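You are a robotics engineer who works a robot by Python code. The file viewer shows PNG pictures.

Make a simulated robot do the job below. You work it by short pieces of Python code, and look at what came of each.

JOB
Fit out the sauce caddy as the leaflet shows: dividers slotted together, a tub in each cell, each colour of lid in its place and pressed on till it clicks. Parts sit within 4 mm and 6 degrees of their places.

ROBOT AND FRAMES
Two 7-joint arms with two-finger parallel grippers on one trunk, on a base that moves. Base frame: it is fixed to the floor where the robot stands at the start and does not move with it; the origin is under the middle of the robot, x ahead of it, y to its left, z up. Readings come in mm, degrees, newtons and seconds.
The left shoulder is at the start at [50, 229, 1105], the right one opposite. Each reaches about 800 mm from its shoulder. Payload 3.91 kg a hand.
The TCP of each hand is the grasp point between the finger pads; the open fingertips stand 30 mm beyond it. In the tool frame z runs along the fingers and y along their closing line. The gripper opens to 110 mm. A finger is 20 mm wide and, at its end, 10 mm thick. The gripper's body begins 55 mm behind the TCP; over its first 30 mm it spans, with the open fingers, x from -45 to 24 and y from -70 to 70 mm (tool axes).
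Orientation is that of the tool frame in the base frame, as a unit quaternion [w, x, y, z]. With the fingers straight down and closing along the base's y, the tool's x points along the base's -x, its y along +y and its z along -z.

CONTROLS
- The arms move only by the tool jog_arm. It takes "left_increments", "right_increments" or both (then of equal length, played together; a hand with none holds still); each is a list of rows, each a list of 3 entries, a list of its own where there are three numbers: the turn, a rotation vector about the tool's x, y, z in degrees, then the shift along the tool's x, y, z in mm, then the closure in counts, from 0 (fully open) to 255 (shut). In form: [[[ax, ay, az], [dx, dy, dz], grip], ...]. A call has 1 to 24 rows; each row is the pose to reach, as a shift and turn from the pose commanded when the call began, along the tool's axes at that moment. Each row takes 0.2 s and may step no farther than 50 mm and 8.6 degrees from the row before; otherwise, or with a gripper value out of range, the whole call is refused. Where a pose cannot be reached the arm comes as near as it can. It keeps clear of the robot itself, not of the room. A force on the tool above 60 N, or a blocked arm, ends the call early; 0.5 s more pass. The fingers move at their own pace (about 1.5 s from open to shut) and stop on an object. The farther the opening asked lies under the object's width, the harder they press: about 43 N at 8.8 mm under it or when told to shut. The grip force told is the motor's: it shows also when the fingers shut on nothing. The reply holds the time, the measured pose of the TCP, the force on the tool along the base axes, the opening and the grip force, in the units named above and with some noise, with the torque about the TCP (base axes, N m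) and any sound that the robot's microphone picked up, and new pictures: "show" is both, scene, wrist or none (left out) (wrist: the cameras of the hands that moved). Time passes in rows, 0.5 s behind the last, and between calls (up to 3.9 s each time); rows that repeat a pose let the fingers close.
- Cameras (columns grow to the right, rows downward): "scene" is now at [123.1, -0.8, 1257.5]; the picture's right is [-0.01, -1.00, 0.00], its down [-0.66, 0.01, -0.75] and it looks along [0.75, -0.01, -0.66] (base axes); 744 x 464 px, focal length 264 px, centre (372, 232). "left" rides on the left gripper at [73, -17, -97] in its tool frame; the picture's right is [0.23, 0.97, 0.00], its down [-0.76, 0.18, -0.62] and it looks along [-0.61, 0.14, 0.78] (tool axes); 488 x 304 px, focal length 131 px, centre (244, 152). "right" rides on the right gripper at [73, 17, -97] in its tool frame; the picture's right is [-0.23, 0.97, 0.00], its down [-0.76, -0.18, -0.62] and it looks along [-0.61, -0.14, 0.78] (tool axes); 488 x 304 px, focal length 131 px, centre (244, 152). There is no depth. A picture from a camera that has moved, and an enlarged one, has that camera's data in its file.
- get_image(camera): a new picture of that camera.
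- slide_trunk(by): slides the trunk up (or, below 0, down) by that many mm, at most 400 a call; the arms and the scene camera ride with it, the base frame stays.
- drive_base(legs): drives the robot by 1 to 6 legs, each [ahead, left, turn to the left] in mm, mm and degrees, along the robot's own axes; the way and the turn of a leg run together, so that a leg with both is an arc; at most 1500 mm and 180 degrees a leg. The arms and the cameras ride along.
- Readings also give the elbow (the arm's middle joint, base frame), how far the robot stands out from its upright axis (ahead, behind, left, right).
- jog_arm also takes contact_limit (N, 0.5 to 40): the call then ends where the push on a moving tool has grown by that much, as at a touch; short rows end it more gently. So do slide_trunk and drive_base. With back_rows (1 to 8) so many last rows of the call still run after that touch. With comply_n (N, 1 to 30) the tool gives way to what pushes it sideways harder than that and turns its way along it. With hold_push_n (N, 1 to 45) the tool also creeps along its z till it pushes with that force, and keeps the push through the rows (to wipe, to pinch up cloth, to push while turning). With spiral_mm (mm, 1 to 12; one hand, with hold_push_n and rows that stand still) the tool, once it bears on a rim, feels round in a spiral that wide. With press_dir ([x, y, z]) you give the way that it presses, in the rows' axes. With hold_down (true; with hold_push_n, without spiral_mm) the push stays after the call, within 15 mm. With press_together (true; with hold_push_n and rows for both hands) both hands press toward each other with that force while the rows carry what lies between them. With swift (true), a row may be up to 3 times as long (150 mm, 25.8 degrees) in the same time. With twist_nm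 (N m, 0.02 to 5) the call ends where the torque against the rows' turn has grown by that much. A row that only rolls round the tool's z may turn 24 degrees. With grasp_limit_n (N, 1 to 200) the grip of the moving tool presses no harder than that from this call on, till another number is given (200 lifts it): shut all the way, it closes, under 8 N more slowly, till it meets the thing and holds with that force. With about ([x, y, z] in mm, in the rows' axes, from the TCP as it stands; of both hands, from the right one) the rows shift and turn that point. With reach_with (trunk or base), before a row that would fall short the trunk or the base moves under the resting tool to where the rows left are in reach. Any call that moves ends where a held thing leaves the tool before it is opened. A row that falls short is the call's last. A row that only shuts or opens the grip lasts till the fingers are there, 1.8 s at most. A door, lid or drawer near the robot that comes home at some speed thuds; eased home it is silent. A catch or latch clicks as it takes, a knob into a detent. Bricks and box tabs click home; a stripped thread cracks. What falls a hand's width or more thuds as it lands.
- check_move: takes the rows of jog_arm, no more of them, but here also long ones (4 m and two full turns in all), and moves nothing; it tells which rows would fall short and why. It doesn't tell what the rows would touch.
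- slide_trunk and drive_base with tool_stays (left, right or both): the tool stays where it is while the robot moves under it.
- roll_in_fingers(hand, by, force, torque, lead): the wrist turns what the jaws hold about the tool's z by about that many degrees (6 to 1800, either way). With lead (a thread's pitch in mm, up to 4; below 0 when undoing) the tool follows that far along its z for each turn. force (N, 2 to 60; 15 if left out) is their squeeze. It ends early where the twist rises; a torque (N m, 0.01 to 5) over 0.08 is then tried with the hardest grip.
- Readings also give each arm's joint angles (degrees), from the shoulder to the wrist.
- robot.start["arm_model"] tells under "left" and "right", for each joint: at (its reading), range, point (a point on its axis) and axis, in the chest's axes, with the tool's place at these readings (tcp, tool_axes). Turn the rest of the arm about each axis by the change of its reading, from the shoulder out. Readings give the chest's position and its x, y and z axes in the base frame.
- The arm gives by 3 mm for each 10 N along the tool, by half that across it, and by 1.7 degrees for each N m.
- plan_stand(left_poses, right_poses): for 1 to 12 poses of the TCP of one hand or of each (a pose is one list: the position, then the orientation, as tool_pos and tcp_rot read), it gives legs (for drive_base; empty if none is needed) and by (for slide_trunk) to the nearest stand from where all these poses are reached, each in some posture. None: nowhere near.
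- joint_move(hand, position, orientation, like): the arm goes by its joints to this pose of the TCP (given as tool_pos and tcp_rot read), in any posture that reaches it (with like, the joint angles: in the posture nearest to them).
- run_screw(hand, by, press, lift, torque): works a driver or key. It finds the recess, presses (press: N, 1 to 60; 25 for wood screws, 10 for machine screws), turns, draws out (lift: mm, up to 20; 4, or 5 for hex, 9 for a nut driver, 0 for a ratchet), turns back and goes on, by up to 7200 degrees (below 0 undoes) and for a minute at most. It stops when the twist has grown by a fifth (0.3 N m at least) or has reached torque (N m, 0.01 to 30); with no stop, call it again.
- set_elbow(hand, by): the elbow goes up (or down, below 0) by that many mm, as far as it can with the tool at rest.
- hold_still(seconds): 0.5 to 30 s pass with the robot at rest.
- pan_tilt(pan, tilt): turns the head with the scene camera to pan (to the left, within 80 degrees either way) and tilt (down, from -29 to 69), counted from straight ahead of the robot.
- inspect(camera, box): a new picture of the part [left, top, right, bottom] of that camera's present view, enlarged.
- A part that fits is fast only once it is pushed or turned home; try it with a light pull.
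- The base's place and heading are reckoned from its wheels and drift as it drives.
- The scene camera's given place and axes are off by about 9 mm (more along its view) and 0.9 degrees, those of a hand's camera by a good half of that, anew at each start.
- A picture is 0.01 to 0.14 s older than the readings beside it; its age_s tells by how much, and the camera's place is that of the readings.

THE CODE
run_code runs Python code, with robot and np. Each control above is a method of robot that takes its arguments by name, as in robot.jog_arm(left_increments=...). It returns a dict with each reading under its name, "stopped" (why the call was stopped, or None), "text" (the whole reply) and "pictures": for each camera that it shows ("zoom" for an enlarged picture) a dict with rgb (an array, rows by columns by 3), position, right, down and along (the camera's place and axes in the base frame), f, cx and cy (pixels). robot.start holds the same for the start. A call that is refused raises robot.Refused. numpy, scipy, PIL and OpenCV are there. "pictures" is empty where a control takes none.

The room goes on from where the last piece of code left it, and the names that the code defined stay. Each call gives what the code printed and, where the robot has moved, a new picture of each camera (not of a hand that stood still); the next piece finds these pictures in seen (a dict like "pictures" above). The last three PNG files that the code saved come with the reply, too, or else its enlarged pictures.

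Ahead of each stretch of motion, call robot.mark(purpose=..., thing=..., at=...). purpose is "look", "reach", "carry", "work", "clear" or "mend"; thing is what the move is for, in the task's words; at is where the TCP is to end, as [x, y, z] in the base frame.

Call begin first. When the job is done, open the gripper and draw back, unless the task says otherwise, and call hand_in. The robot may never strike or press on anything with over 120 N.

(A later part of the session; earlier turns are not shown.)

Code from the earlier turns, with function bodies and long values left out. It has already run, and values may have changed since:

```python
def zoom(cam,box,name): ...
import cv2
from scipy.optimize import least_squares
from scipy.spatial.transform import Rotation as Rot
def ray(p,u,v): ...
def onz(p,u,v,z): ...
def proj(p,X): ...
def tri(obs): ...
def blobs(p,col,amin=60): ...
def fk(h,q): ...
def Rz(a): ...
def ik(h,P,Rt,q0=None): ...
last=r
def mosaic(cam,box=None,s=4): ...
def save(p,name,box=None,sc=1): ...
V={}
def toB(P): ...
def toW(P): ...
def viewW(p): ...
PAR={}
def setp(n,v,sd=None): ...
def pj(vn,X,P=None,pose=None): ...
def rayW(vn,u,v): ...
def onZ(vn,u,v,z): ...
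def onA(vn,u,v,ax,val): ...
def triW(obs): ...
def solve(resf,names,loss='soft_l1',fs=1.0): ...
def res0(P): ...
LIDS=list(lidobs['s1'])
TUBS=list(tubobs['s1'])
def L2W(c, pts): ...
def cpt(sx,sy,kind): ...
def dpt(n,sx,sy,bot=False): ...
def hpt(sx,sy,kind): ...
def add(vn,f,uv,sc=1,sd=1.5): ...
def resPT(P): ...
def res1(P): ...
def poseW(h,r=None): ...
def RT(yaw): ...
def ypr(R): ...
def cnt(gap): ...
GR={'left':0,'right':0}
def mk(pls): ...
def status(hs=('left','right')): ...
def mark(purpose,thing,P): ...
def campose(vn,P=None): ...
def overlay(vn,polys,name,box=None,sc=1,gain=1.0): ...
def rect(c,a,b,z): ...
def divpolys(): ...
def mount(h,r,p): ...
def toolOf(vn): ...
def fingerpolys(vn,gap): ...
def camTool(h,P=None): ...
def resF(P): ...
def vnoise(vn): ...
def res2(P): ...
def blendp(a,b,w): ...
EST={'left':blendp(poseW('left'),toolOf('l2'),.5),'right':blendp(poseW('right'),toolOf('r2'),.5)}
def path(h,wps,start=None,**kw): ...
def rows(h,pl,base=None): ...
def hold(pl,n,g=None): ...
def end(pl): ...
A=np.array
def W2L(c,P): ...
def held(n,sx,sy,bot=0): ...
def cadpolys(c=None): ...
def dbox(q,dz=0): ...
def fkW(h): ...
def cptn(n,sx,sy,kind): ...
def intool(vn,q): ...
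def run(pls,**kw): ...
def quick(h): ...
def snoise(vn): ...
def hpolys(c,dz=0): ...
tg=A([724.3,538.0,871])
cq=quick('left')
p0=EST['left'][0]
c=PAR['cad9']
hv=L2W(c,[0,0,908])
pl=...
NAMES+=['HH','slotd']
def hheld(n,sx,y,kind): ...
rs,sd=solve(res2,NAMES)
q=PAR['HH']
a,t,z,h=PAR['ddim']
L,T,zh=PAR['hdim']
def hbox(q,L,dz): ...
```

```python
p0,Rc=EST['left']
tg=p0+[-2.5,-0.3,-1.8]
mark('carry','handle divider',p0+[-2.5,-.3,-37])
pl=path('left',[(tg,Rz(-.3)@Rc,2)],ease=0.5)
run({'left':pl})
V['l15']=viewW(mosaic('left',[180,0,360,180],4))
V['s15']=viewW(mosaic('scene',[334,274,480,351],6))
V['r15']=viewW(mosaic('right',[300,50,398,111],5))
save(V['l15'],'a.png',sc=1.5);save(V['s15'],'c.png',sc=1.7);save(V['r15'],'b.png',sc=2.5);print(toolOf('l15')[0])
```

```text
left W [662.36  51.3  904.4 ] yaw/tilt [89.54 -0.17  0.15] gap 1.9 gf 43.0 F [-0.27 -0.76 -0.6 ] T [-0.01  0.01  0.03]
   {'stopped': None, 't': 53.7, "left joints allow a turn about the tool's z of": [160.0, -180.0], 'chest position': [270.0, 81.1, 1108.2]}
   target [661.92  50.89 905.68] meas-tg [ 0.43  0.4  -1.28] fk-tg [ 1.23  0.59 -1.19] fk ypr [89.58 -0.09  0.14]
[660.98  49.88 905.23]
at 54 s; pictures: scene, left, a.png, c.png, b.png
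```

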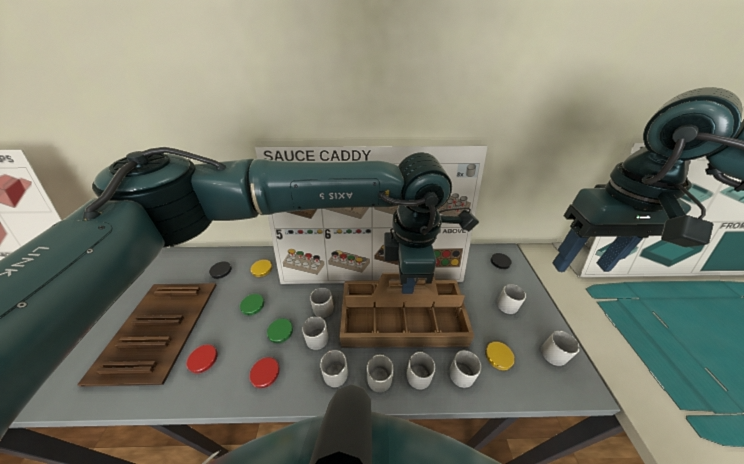

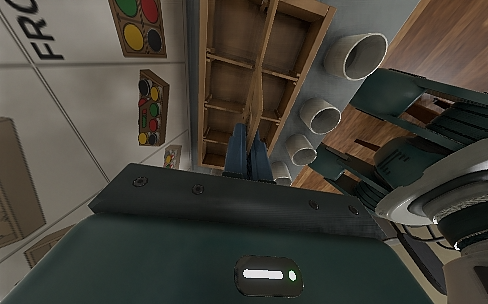

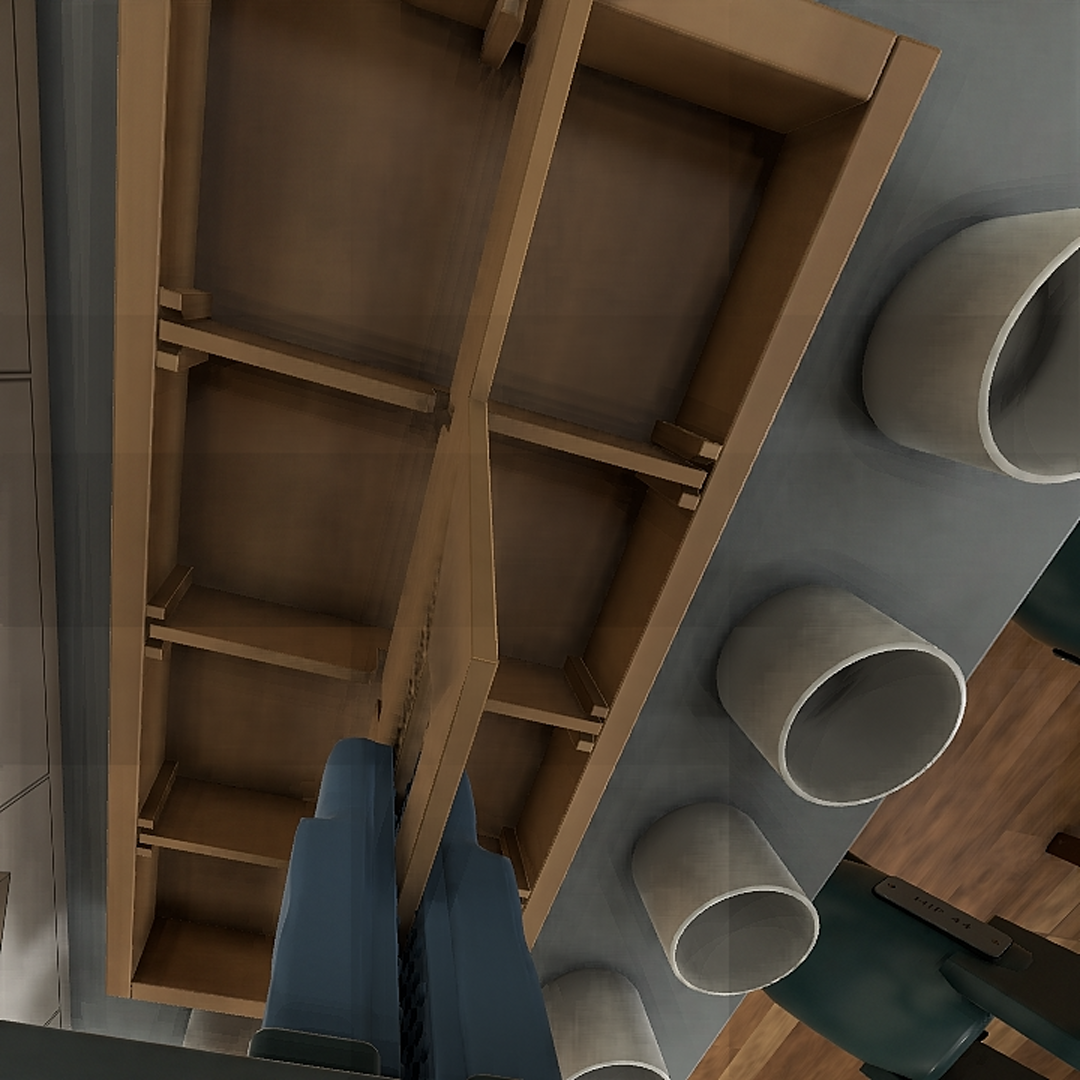

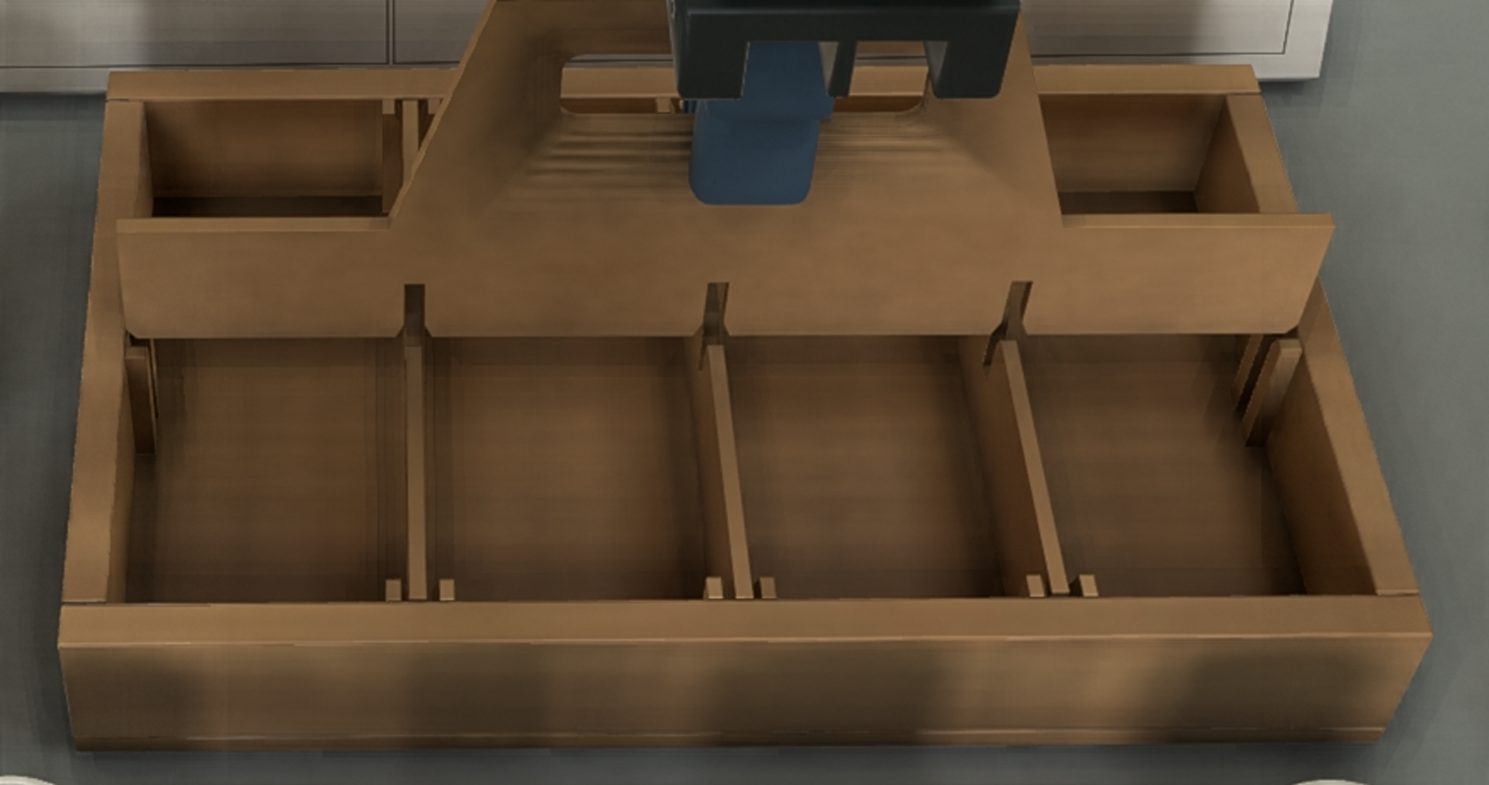

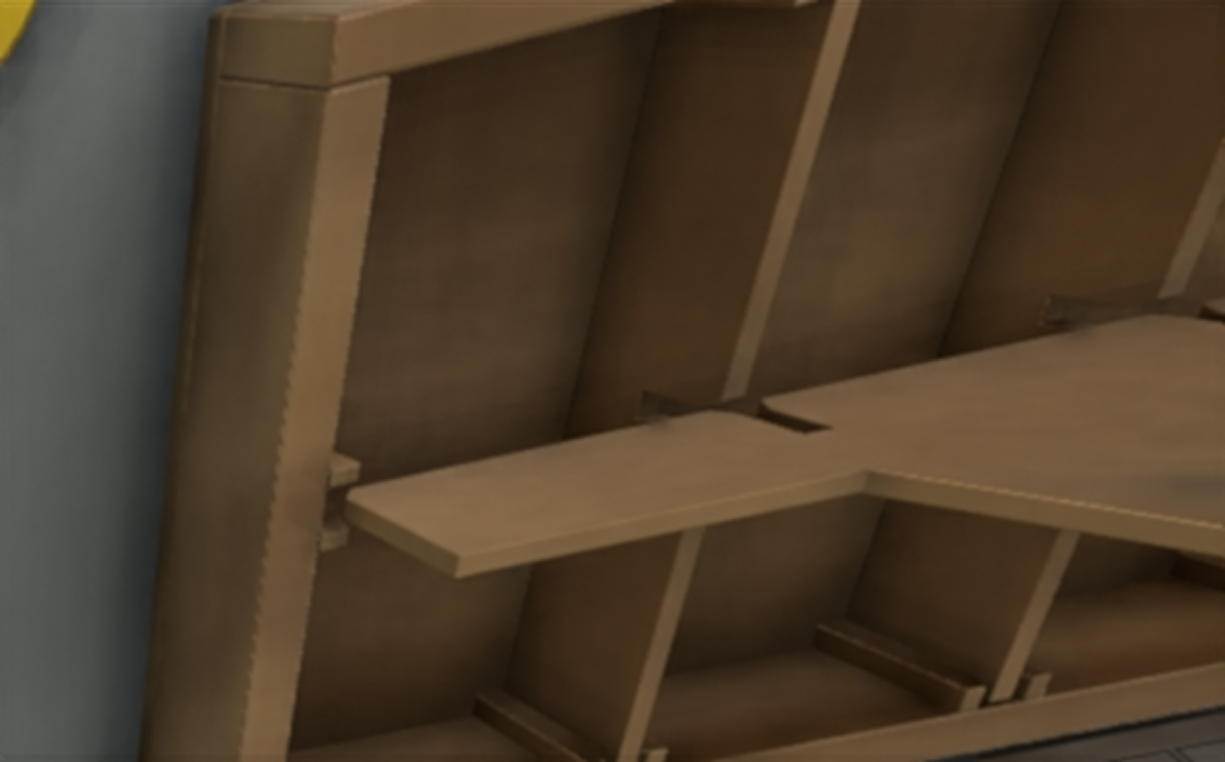

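```python
p0,Rc=EST['left']
tg=p0+[0.5,0,-37]
pl=path('left',[(p0+[0.5,0,-3],Rc,3),(tg,Rc,4.5)],ease=0.5,blend=1)
run({'left':pl},contact_limit=8)
V['l16']=viewW(mosaic('left',[180,0,360,180],4))
V['s16']=viewW(mosaic('scene',[334,274,480,351],6))
V['r16']=viewW(mosaic('right',[300,20,488,130],5))
save(V['l16'],'a.png',sc=1.2);save(V['s16'],'c.png',sc=1.7);save(V['r16'],'b.png',sc=1.5);print(toolOf('l16')[0])
```

```text
left W [663.44  50.88 869.9 ] yaw/tilt [89.54 -0.17  0.15] gap 1.9 gf 42.7 F [-1.27  0.28  5.3 ] T [-0.05  0.05 -0.03]
   {'stopped': None, 't': 56.0, "left joints allow a turn about the tool's z of": [160.0, -180.0], 'chest position': [269.6, 81.3, 1108.3]}
   target [662.57  51.03 868.23] meas-tg [ 0.87 -0.16  1.67] fk-tg [0.9  0.72 1.33] fk ypr [89.61 -0.1   0.08]
[662.76  51.49 870.27]
at 56 s; pictures: scene, left, a.png, c.png, b.png
```

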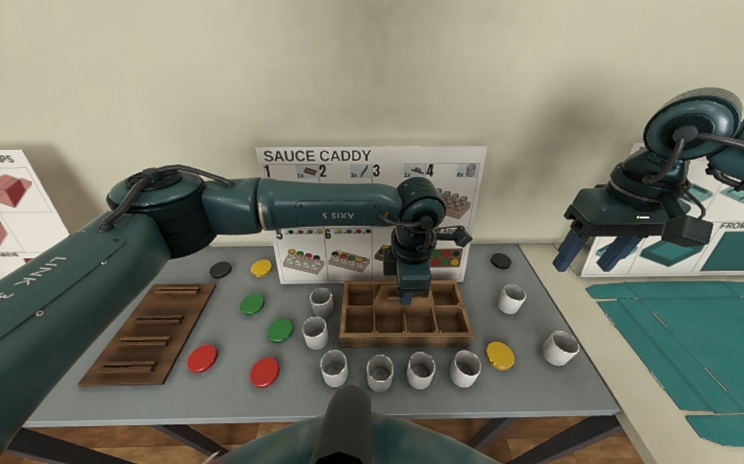

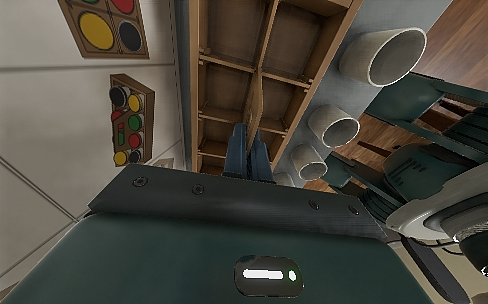

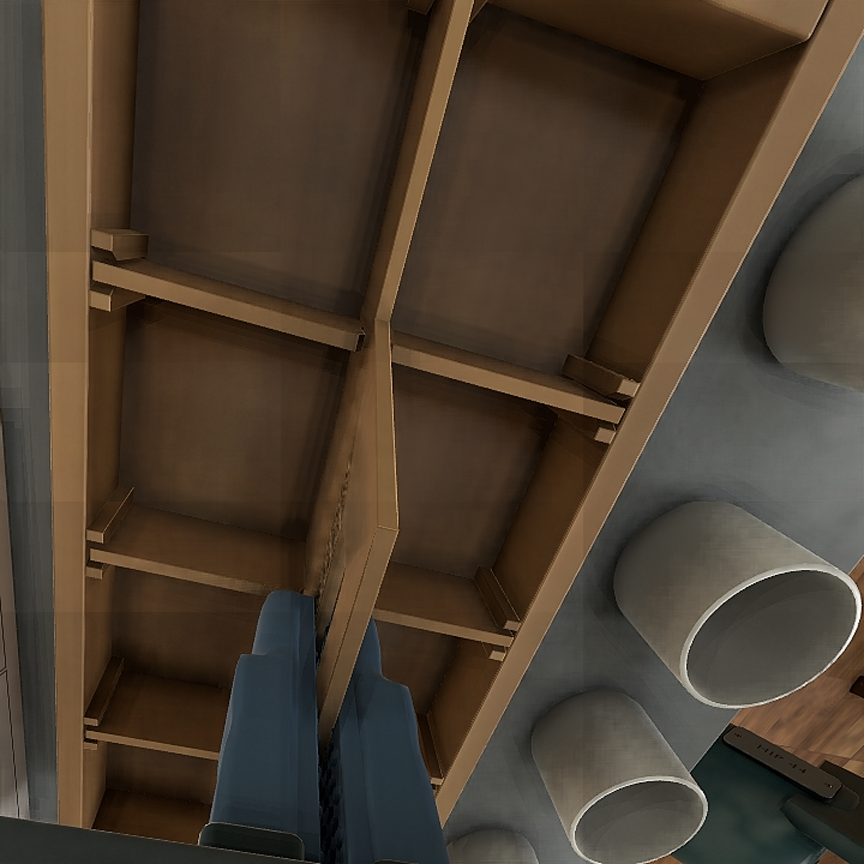

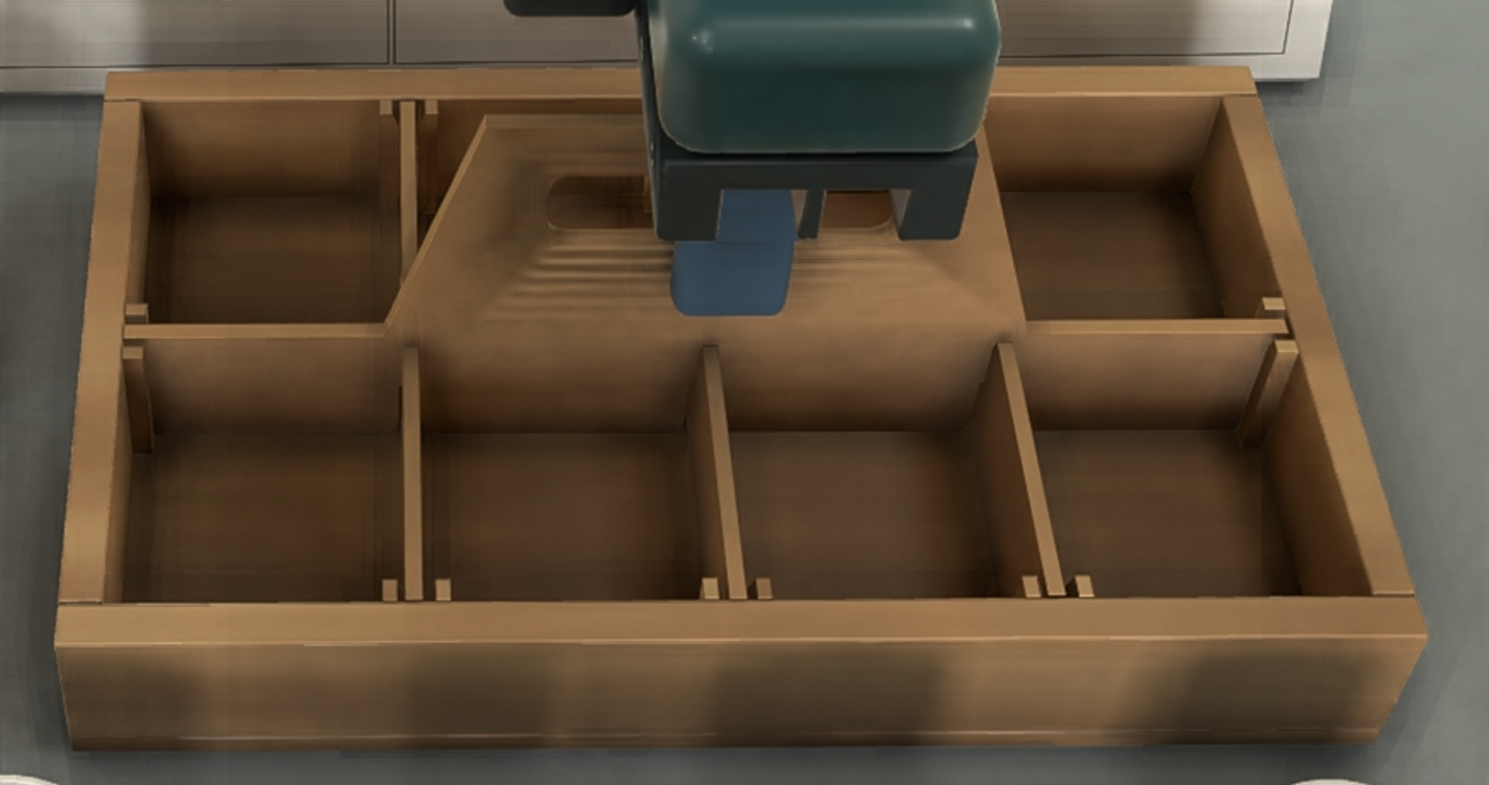

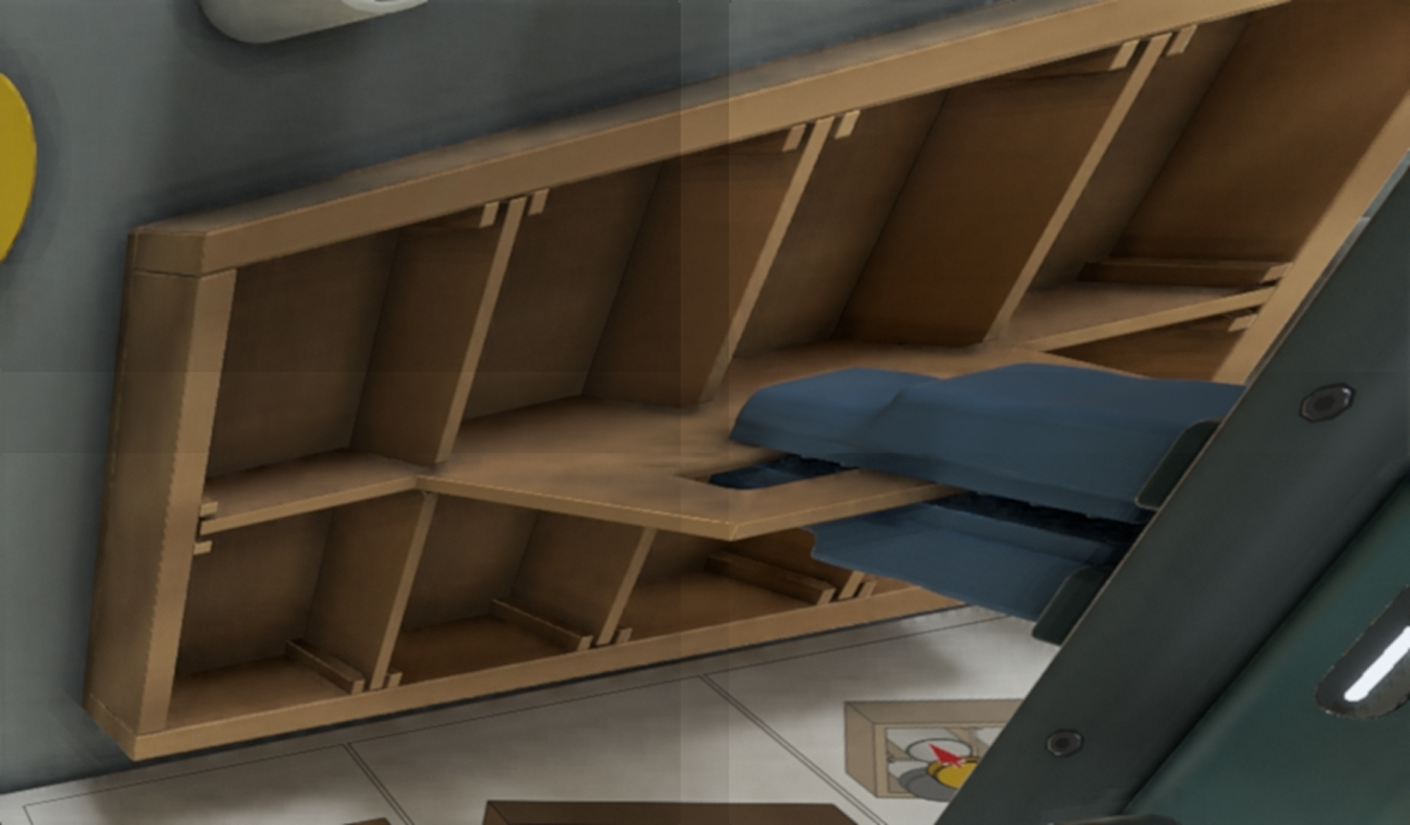

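```python
from scipy.ndimage import map_coordinates,gaussian_filter1d
def circ(c,r,z,th): return np.stack([c[0]+r*np.cos(th),c[1]+r*np.sin(th),np.full_like(th,z)],-1)
TH=np.linspace(0,2*np.pi,72,endpoint=False)
def gray(vn):
    p=V[vn]
    if 'g' not in p: p['g']=cv2.GaussianBlur(p['rgb'].astype(np.float32).mean(2),(0,0),0.8)
    return p['g']
def rimpts(vn,c,z,rm=19.6,win=2.5,th=TH,minc=8):
    """ridge of the bright rim: returns list of (theta,u,v,contrast)"""
    g=gray(vn);H,W=g.shape;out=[]
    ds=np.arange(-win-1.6,win+1.601,0.1)
    for t in th:
        tt=t+np.array([-.02,0,.02])
        P=np.stack([circ(c,rm+d,z,tt) for d in ds]);
        R,tc=campose(vn)
        if ((P-tc)@R[:,2]).min()<20: continue
        uv=pj(vn,P)
        if uv.min()<3 or uv[...,0].max()>W-3 or uv[...,1].max()>H-3: continue
        pr=map_coordinates(g,[uv[...,1]-.5,uv[...,0]-.5],order=1).mean(1)
        m=np.convolve(pr,np.ones(9)/9,'same');k=13
        sc=np.minimum(m[k:-k]-m[:-2*k],m[k:-k]-m[2*k:])+0.25*(2*m[k:-k]-m[:-2*k]-m[2*k:])
        sc=sc[3:-3];i=int(np.argmax(sc))
        if sc[i]<minc or i in(0,len(sc)-1): continue
        j=i+k+3;out.append((t,*uv[j,1],sc[i]))
    return np.array(out).reshape(-1,4)
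def rimres(vn,pts,c,z,rm,P=None):
    p=V[vn];R,t=campose(vn,P)
    d=np.stack([(pts[:,1]-p['cx'])/p['f'],(pts[:,2]-p['cy'])/p['f'],np.ones(len(pts))],1)@R.T
    X=t+d*((z-t[2])/d[:,2])[:,None]
    return np.hypot(X[:,0]-c[0],X[:,1]-c[1])-rm
for vn,n in [('l10','T2'),('l10','T1'),('l14','T5'),('l14','T4'),('l4','T8'),('r2','T7'),('s1','T4'),('s1','T3'),('s1','T7'),('r1','T5'),('l7','T2')]:
    pts=rimpts(vn,PAR[n],PAR['zr'][0])
    s=least_squares(lambda x:rimres(vn,pts,x[:2],PAR['zr'][0],x[2]),[*PAR[n],19.6],loss='cauchy',f_scale=.15)
    print(vn,n,len(pts),s.x,s.x[:2]-PAR[n],np.median(np.abs(s.fun)))
zr=PAR['zr'][0];zt=PAR['zt'][0];TH2=np.linspace(0,2*np.pi,90)
overlay('l10',[circ(PAR[n],r_,z_,TH2) for n in('T1','T2') for r_,z_ in((20.2,zr),(20.2,zt))]+[circ(PAR[n],r_,z_,TH2) for n in('gA','gB') for r_,z_ in((22,PAR['zl'][0]),(22,zt))],'a.png',[780,200,1200,620],3)
```

```text
l10 T2 72 [616.66 218.78  20.2 ] [1.14 0.48] 0.053189811537912135
l10 T1 56 [682.94 215.43  20.27] [2.22 0.49] 0.051415952803697706
l14 T5 68 [548.17  34.12  20.14] [ 1.34 -0.95] 0.04887664899319333
l14 T4 72 [544.46 101.53  20.11] [ 1.29 -1.19] 0.05771679925687323
l4 T8 68 [ 686.57 -175.07   20.06] [ 1.5 -0.9] 0.11257407014250909
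r2 T7 72 [ 582.64 -218.28   20.  ] [ 0.78 -0.02] 0.10339673375543157
s1 T4 72 [543.47 102.2   20.16] [ 0.3  -0.52] 0.05617332682396281
s1 T3 72 [552.27 177.64  20.15] [0.08 0.24] 0.057354411617653867
s1 T7 72 [ 582.04 -217.84   20.11] [0.17 0.41] 0.09707043206415022
r1 T5 72 [548.09  34.24  20.19] [ 1.25 -0.83] 0.0628850031290824
l7 T2 72 [615.97 218.52  20.19] [0.45 0.23] 0.08460488063419369
at 56 s; pictures: a.png
```

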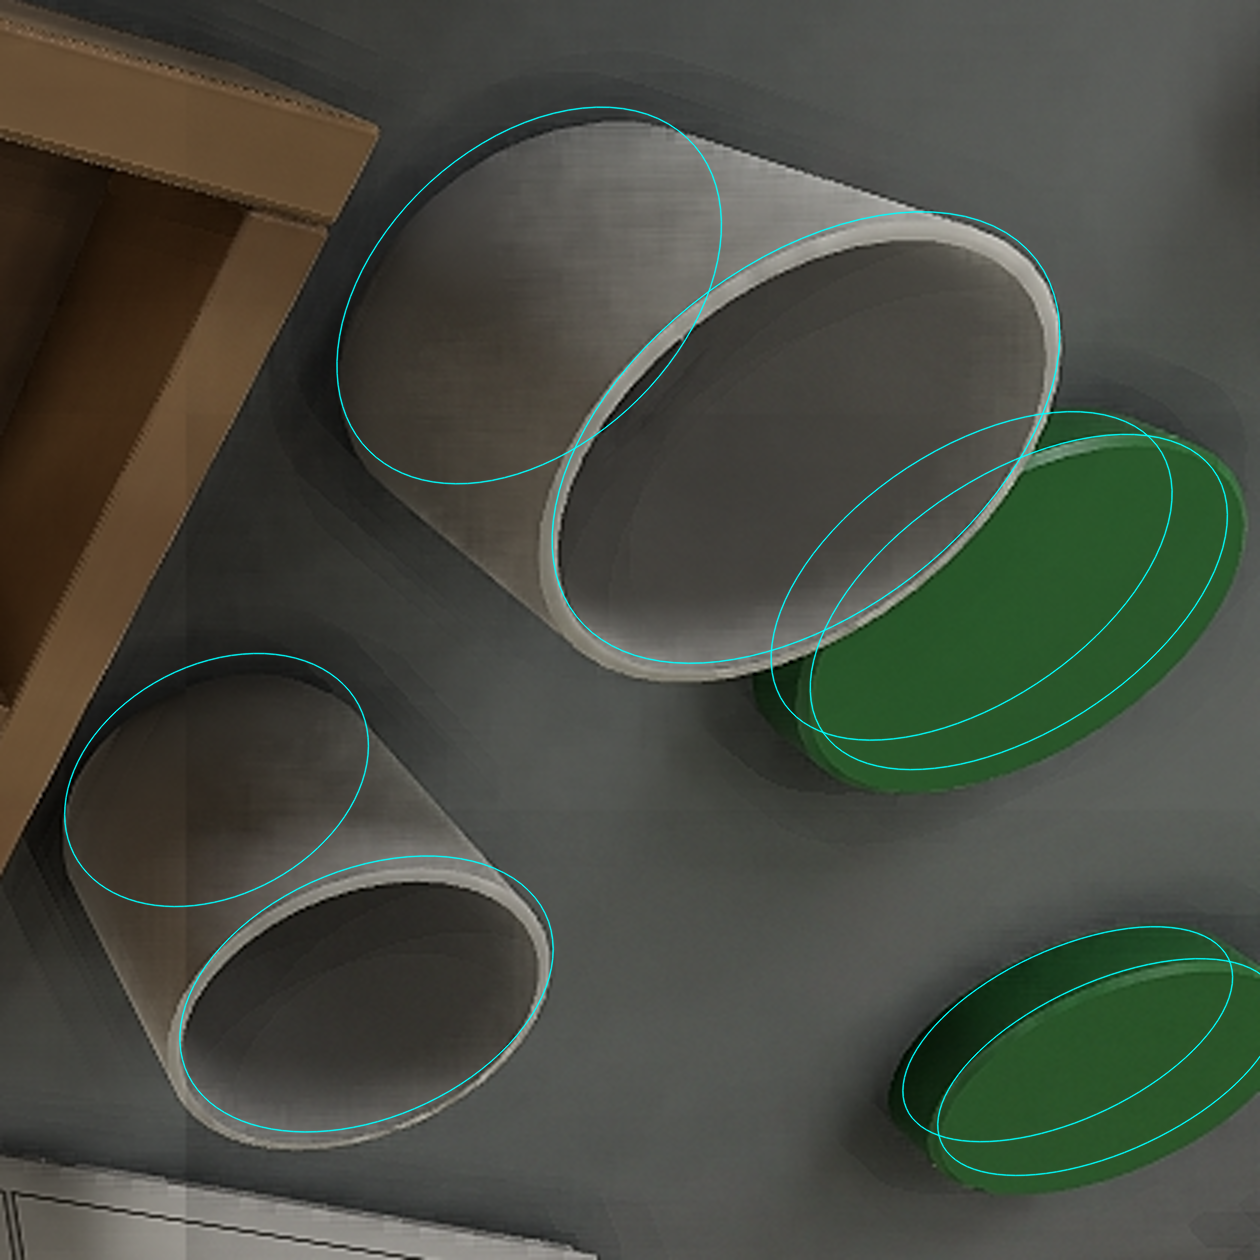

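```python
def colscore(vn,col):
    p=V[vn];k='cs'+col
    if k not in p:
        im=cv2.GaussianBlur(p['rgb'].astype(np.float32),(0,0),0.8);r_,g_,b_=im[...,0],im[...,1],im[...,2];s=r_+g_+b_+12
        p[k]={'r':(r_-1.6*g_)/s*200,'g':(g_-0.5*(r_+b_))/s*400,'y':(g_-1.5*b_)/s*300,'k':-s/3}[col]
    return p[k]
def lidpts(vn,col,c,z0,z1,r=23.5,win=2.5,n=72,minc=8):
    from scipy.spatial import ConvexHull
    g=colscore(vn,col);H,W=g.shape;R,tc=campose(vn)
    P=np.r_[circ(c,r,z0,TH2),circ(c,r,z1-1,TH2),circ(c,r-1,z1,TH2)]
    if ((P-tc)@R[:,2]).min()<20: return np.zeros((0,4))
    uv=pj(vn,P);hull=uv[ConvexHull(uv).vertices];hull=np.r_[hull,hull[:1]]
    s=np.r_[0,np.cumsum(np.linalg.norm(np.diff(hull,axis=0),axis=1))];pxmm=s[-1]/(2*np.pi*r)
    f=lambda x:np.stack([np.interp(x%s[-1],s,hull[:,0]),np.interp(x%s[-1],s,hull[:,1])],-1)
    out=[];cen=uv.mean(0)
    for x in np.linspace(0,s[-1],n,endpoint=False):
        p=f(x);t=f(x+4)-f(x-4);t/=np.linalg.norm(t);nn=np.array([t[1],-t[0]])
        if nn@(p-cen)<0: nn=-nn
        ds=np.arange(-win*pxmm-2,win*pxmm+2.01,.25)
        Q=p+ds[:,None,None]*nn+np.array([-2,0,2])[None,:,None]*t
        if Q.min()<2 or Q[...,0].max()>W-2 or Q[...,1].max()>H-2: continue
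        pr=map_coordinates(g,[Q[...,1]-.5,Q[...,0]-.5],order=1).mean(1)
        gr=pr[:-16]-pr[16:];i=int(np.argmax(gr))
        if gr[i]<minc or i in(0,len(gr)-1): continue
        mid=(pr[i]+pr[i+16])/2;seg=pr[i:i+17];j=int(np.argmax(seg<mid));fr=(seg[j-1]-mid)/(seg[j-1]-seg[j]+1e-9) if j>0 else 0
        out.append((x/s[-1],*(p+(ds[i+j]-.25*(1-fr))*nn),gr[i]))
    return np.array(out).reshape(-1,4)
def lidres(vn,pts,c,z0,z1,r,P=None):
    p=V[vn];R,t=campose(vn,P)
    d=np.stack([(pts[:,1]-p['cx'])/p['f'],(pts[:,2]-p['cy'])/p['f'],np.ones(len(pts))],1)@R.T
    at=lambda z:(t+d*((z-t[2])/d[:,2])[:,None])[:,:2]-c[:2]
    a,b=at(z0),at(z1-1);e=b-a;u=np.clip(-(a*e).sum(1)/((e*e).sum(1)+1e-9),0,1)
    return np.minimum(np.linalg.norm(a+u[:,None]*e,axis=1)-r,np.linalg.norm(at(z1),axis=1)-(r-1))
setp('rm',20.15);setp('rl',23.5);PAR['zl']=A([789.])
RO=[];LO=[]
for vn,ns in dict(s1=TUBS,l1=['T1','T2'],r1=TUBS,r2=['T7','T8'],l4=['T8'],l7=['T1','T2'],l10=['T1','T2'],l14=['T4','T5']).items():
    for n in ns:
        pts=rimpts(vn,PAR[n],PAR['zr'][0]);
        s=least_squares(lambda x:rimres(vn,pts,x[:2],PAR['zr'][0],x[2]),[*PAR[n],20.1],loss='cauchy',f_scale=.15)
        RO.append((vn,n,pts[np.abs(s.fun)<.4]))
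for vn,ns in dict(s1=LIDS,s1d=['rA','kL'],l1=['rA','rB','gA','gB','yL','kL'],r1=['gA','gB','kL','yR'],r2=['yR','kR'],l2=['rA'],l4=['yR'],l7=['gA'],l10=['gA','gB'],l13=['kL']).items():
    for n in ns:
        pts=lidpts(vn,n[0],PAR[n],PAR['zt'][0],PAR['zl'][0])
        s=least_squares(lambda x:lidres(vn,pts,x[:2],PAR['zt'][0],PAR['zl'][0],x[2]),[*PAR[n],23.5],loss='cauchy',f_scale=.15)
        print(vn,n,len(pts),(np.abs(s.fun)<.4).sum(),s.x,s.x[:2]-PAR[n])
        LO.append((vn,n,pts[np.abs(s.fun)<.4]))
vnoise('l13')
def resE(P):
    return np.concatenate([rimres(vn,pts,P[n],P['zr'][0],P['rm'][0],P)/.7 for vn,n,pts in RO]+[lidres(vn,pts,P[n],P['zt'][0],P['zl'][0],P['rl'][0],P)/.9 for vn,n,pts in LO])
def res3(P): return np.r_[resPT(P),resF(P),resE(P)]
NAMES+=['rm','rl']
rs,sd=solve(res3,NAMES)
print(np.std(resPT(PAR)),np.std(resE(PAR)))
for n in ['c_scene','c_left','c_right','zt','zl','zr','rm','rl','cad9','cdim','ddim','hdim','fing']+LIDS+TUBS: print(n,PAR[n],sd[n])
```

```text
s1 rA 72 70 [581.29 419.81  23.77] [ 0.75 -0.  ]
s1 rB 72 68 [556.48 300.78  23.76] [0.68 0.65]
s1 gA 72 68 [693.95 367.73  23.71] [0.35 0.23]
s1 gB 72 67 [633.56 293.52  23.69] [0.55 0.08]
s1 yL 72 64 [795.83 378.72  24.04] [1.71 0.52]
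s1 kL 69 65 [791.24 475.73  23.96] [1.27 1.19]
s1 yR 72 64 [ 580.34 -117.17   23.97] [0.78 0.32]
s1 kR 70 69 [ 812.59 -209.17   23.94] [ 0.48 -0.14]
s1d rA 72 72 [581.27 419.77  23.82] [ 0.74 -0.04]
s1d kL 69 64 [791.31 475.68  24.02] [1.34 1.14]
l1 rA 72 69 [581.71 419.97  23.72] [1.18 0.16]
l1 rB 72 72 [556.65 300.4   23.68] [0.85 0.27]
l1 gA 72 66 [694.66 367.66  23.72] [1.06 0.16]
l1 gB 70 65 [633.94 293.27  23.81] [ 0.93 -0.17]
l1 yL 71 70 [796.57 378.67  24.05] [2.45 0.48]
l1 kL 60 53 [791.95 475.68  23.87] [1.98 1.14]
r1 gA 72 68 [694.22 367.97  23.51] [0.62 0.47]
r1 gB 71 62 [633.76 293.61  23.5 ] [0.75 0.17]
r1 kL 72 71 [791.67 475.99  23.85] [1.7  1.45]
r1 yR 72 48 [ 580.91 -117.96   23.98] [ 1.36 -0.47]
r2 yR 70 64 [ 580.9  -117.18   23.88] [1.35 0.31]
r2 kR 72 72 [ 813.44 -209.5    23.73] [ 1.33 -0.46]
l2 rA 31 28 [581.36 418.51  24.41] [ 0.83 -1.3 ]
l4 yR 35 30 [ 580.55 -117.68   24.01] [ 1.   -0.19]
l7 gA 72 54 [694.39 368.81  24.22] [0.79 1.3 ]
l10 gA 58 50 [694.98 369.1   24.2 ] [1.38 1.6 ]
l10 gB 42 40 [634.39 294.69  23.78] [1.38 1.25]
l13 kL 15 13 [791.93 477.11  23.91] [1.96 2.57]
0.603012972294133 0.21604721590243786
c_scene [ 0.43  0.18  0.06  7.25  0.92 -9.23] [0.04 0.05 0.03 0.43 0.6  0.59]
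c_left [ 0.44  0.15  0.16 -1.45  1.07  4.69] [0.06 0.05 0.05 0.2  0.39 0.65]
c_right [-0.09 -0.11 -0.44 -1.68  2.01 -6.58] [0.08 0.07 0.07 0.27 0.44 0.72]
zt [779.93] [0.77]
zl [789.45] [0.77]
zr [827.07] [0.75]
rm [20.19] [0.02]
rl [23.72] [0.04]
cad9 [662.8   51.39  -0.2 ] [0.33 0.27 0.07]
cdim [ 62.82 120.07   7.63  39.27   6.76] [0.1  0.14 0.07 0.25 0.43]
ddim [ 54.63   1.43 821.33  32.43] [0.12 0.04 0.81 0.51]
hdim [111.64  43.88 885.02] [0.24 0.19 0.82]
fing [ 0.65 30.13  9.75] [0.2  0.48 0.17]
rA [581.44 419.92] [0.31 0.35]
rB [556.61 300.67] [0.28 0.3 ]
gA [694.29 367.9 ] [0.31 0.35]
gB [633.79 293.57] [0.28 0.29]
yL [796.24 378.94] [0.38 0.4 ]
kL [791.65 475.96] [0.39 0.45]
yR [ 580.66 -117.51] [0.39 0.31]
kR [ 813.28 -209.58] [0.58 0.43]
T1 [682.48 215.5 ] [0.28 0.27]
T2 [616.21 218.76] [0.25 0.26]
T3 [552.71 177.61] [0.26 0.26]
T4 [543.95 101.99] [0.27 0.24]
T5 [547.73  34.4 ] [0.29 0.24]
T6 [549.5  -40.02] [0.34 0.26]
T7 [ 582.66 -218.6 ] [0.45 0.37]
T8 [ 686.76 -175.08] [0.44 0.34]
at 56 s; pictures: none, as the robot has not moved
```

```python
EST['left']=(A([663.0,51.3,868.8]),RT(89.6))
p0,Rc=EST['left']
pl=[(p0,Rc,cnt(22))];GR['left']=cnt(22)
ZG=846.0
t1=np.r_[PAR['T1'],ZG]
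pa=path('left',[(p0+[0,12,58],Rc,26),(t1+[0,-10,66],RT(8),40),(t1+[0,0,30],RT(0),22),(t1,RT(0),14)],blend=[18,25,8],start=end(pl),ease=1.2,grip=cnt(54),gat=.2)
pl=pl+pa
print(len(pl),robot.check_move(**mk({'left':pl}))['text'])
for p,R,g in pl: print(p,ypr(R)[0],g)
```

```text
19 every row is in reach
[663.   51.3 868.8] 89.6 204
[663.    53.44 879.16] 89.6 204
[663.    58.41 903.17] 89.6 204
[663.91  69.42 923.45] 85.77506142336384 204
[665.65  82.64 924.79] 78.49990581250847 204
[667.39  95.32 923.47] 71.22475017649191 130
[669.12 108.   922.15] 63.94959454047534 130
[670.86 120.68 920.83] 56.67443890445877 130
[672.6  133.36 919.51] 49.399283268442204 130
[674.33 146.04 918.19] 42.12412763242564 130
[676.07 158.71 916.87] 34.84897199640907 130
[677.81 171.39 915.55] 27.57381636039249 130
[679.54 184.06 914.14] 20.298660724776013 130
[681.15 196.47 910.51] 13.023505096569272 130
[682.37 208.09 899.9 ] 5.7483494903473575 130
[682.48 214.3  879.82] 0.9611588219293492 130
[682.48 215.5  864.63] 1.2696615027795048e-14 130
[682.48 215.5  851.47] 1.2696615027795048e-14 130
[682.48 215.5  846.  ] 1.2696615027795048e-14 130
at 56 s; pictures: scene
```

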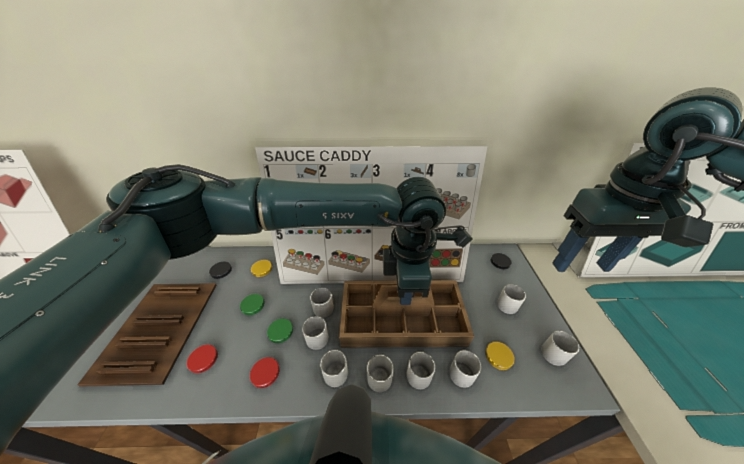

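```python
pl=[(p0,Rc,cnt(22))]
pl+=path('left',[(p0+[0,10,62],Rc,26),(t1+[0,-10,72],RT(8),40),(t1+[0,0,30],RT(0),22),(t1,RT(0),14)],blend=[18,25,8],start=end(pl),ease=1.2,grip=cnt(54),gat=.2)
pl=hold(pl,1,cnt(34))
mark('reach','first tub (after letting go of the handle divider)',t1)
run({'left':pl},grasp_limit_n=14)
V['l17']=viewW(mosaic('left',[130,40,370,190],4))
V['s17']=viewW(mosaic('scene',[300,274,480,400],6))
save(V['l17'],'a.png');save(V['s17'],'c.png',sc=1.5);print(toolOf('l17')[0])
```

```text
left W [683.19 214.19 845.7 ] yaw/tilt [ 0.13 -0.1  -0.12] gap 40.4 gf 12.0 F [ 0.12 -0.08  0.5 ] T [-0.02 -0.02  0.  ]
   {'stopped': None, 't': 62.1, "left joints allow a turn about the tool's z of": [60.0, -280.0], 'chest position': [270.0, 81.1, 1108.2]}
   target [682.48 215.5  846.  ] meas-tg [ 0.7  -1.31 -0.3 ] fk-tg [ 0.23 -0.11 -0.64] fk ypr [ 0.1  -0.1  -0.03]
[681.73 214.26 846.58]
at 62 s; pictures: scene, left, a.png, c.png
```

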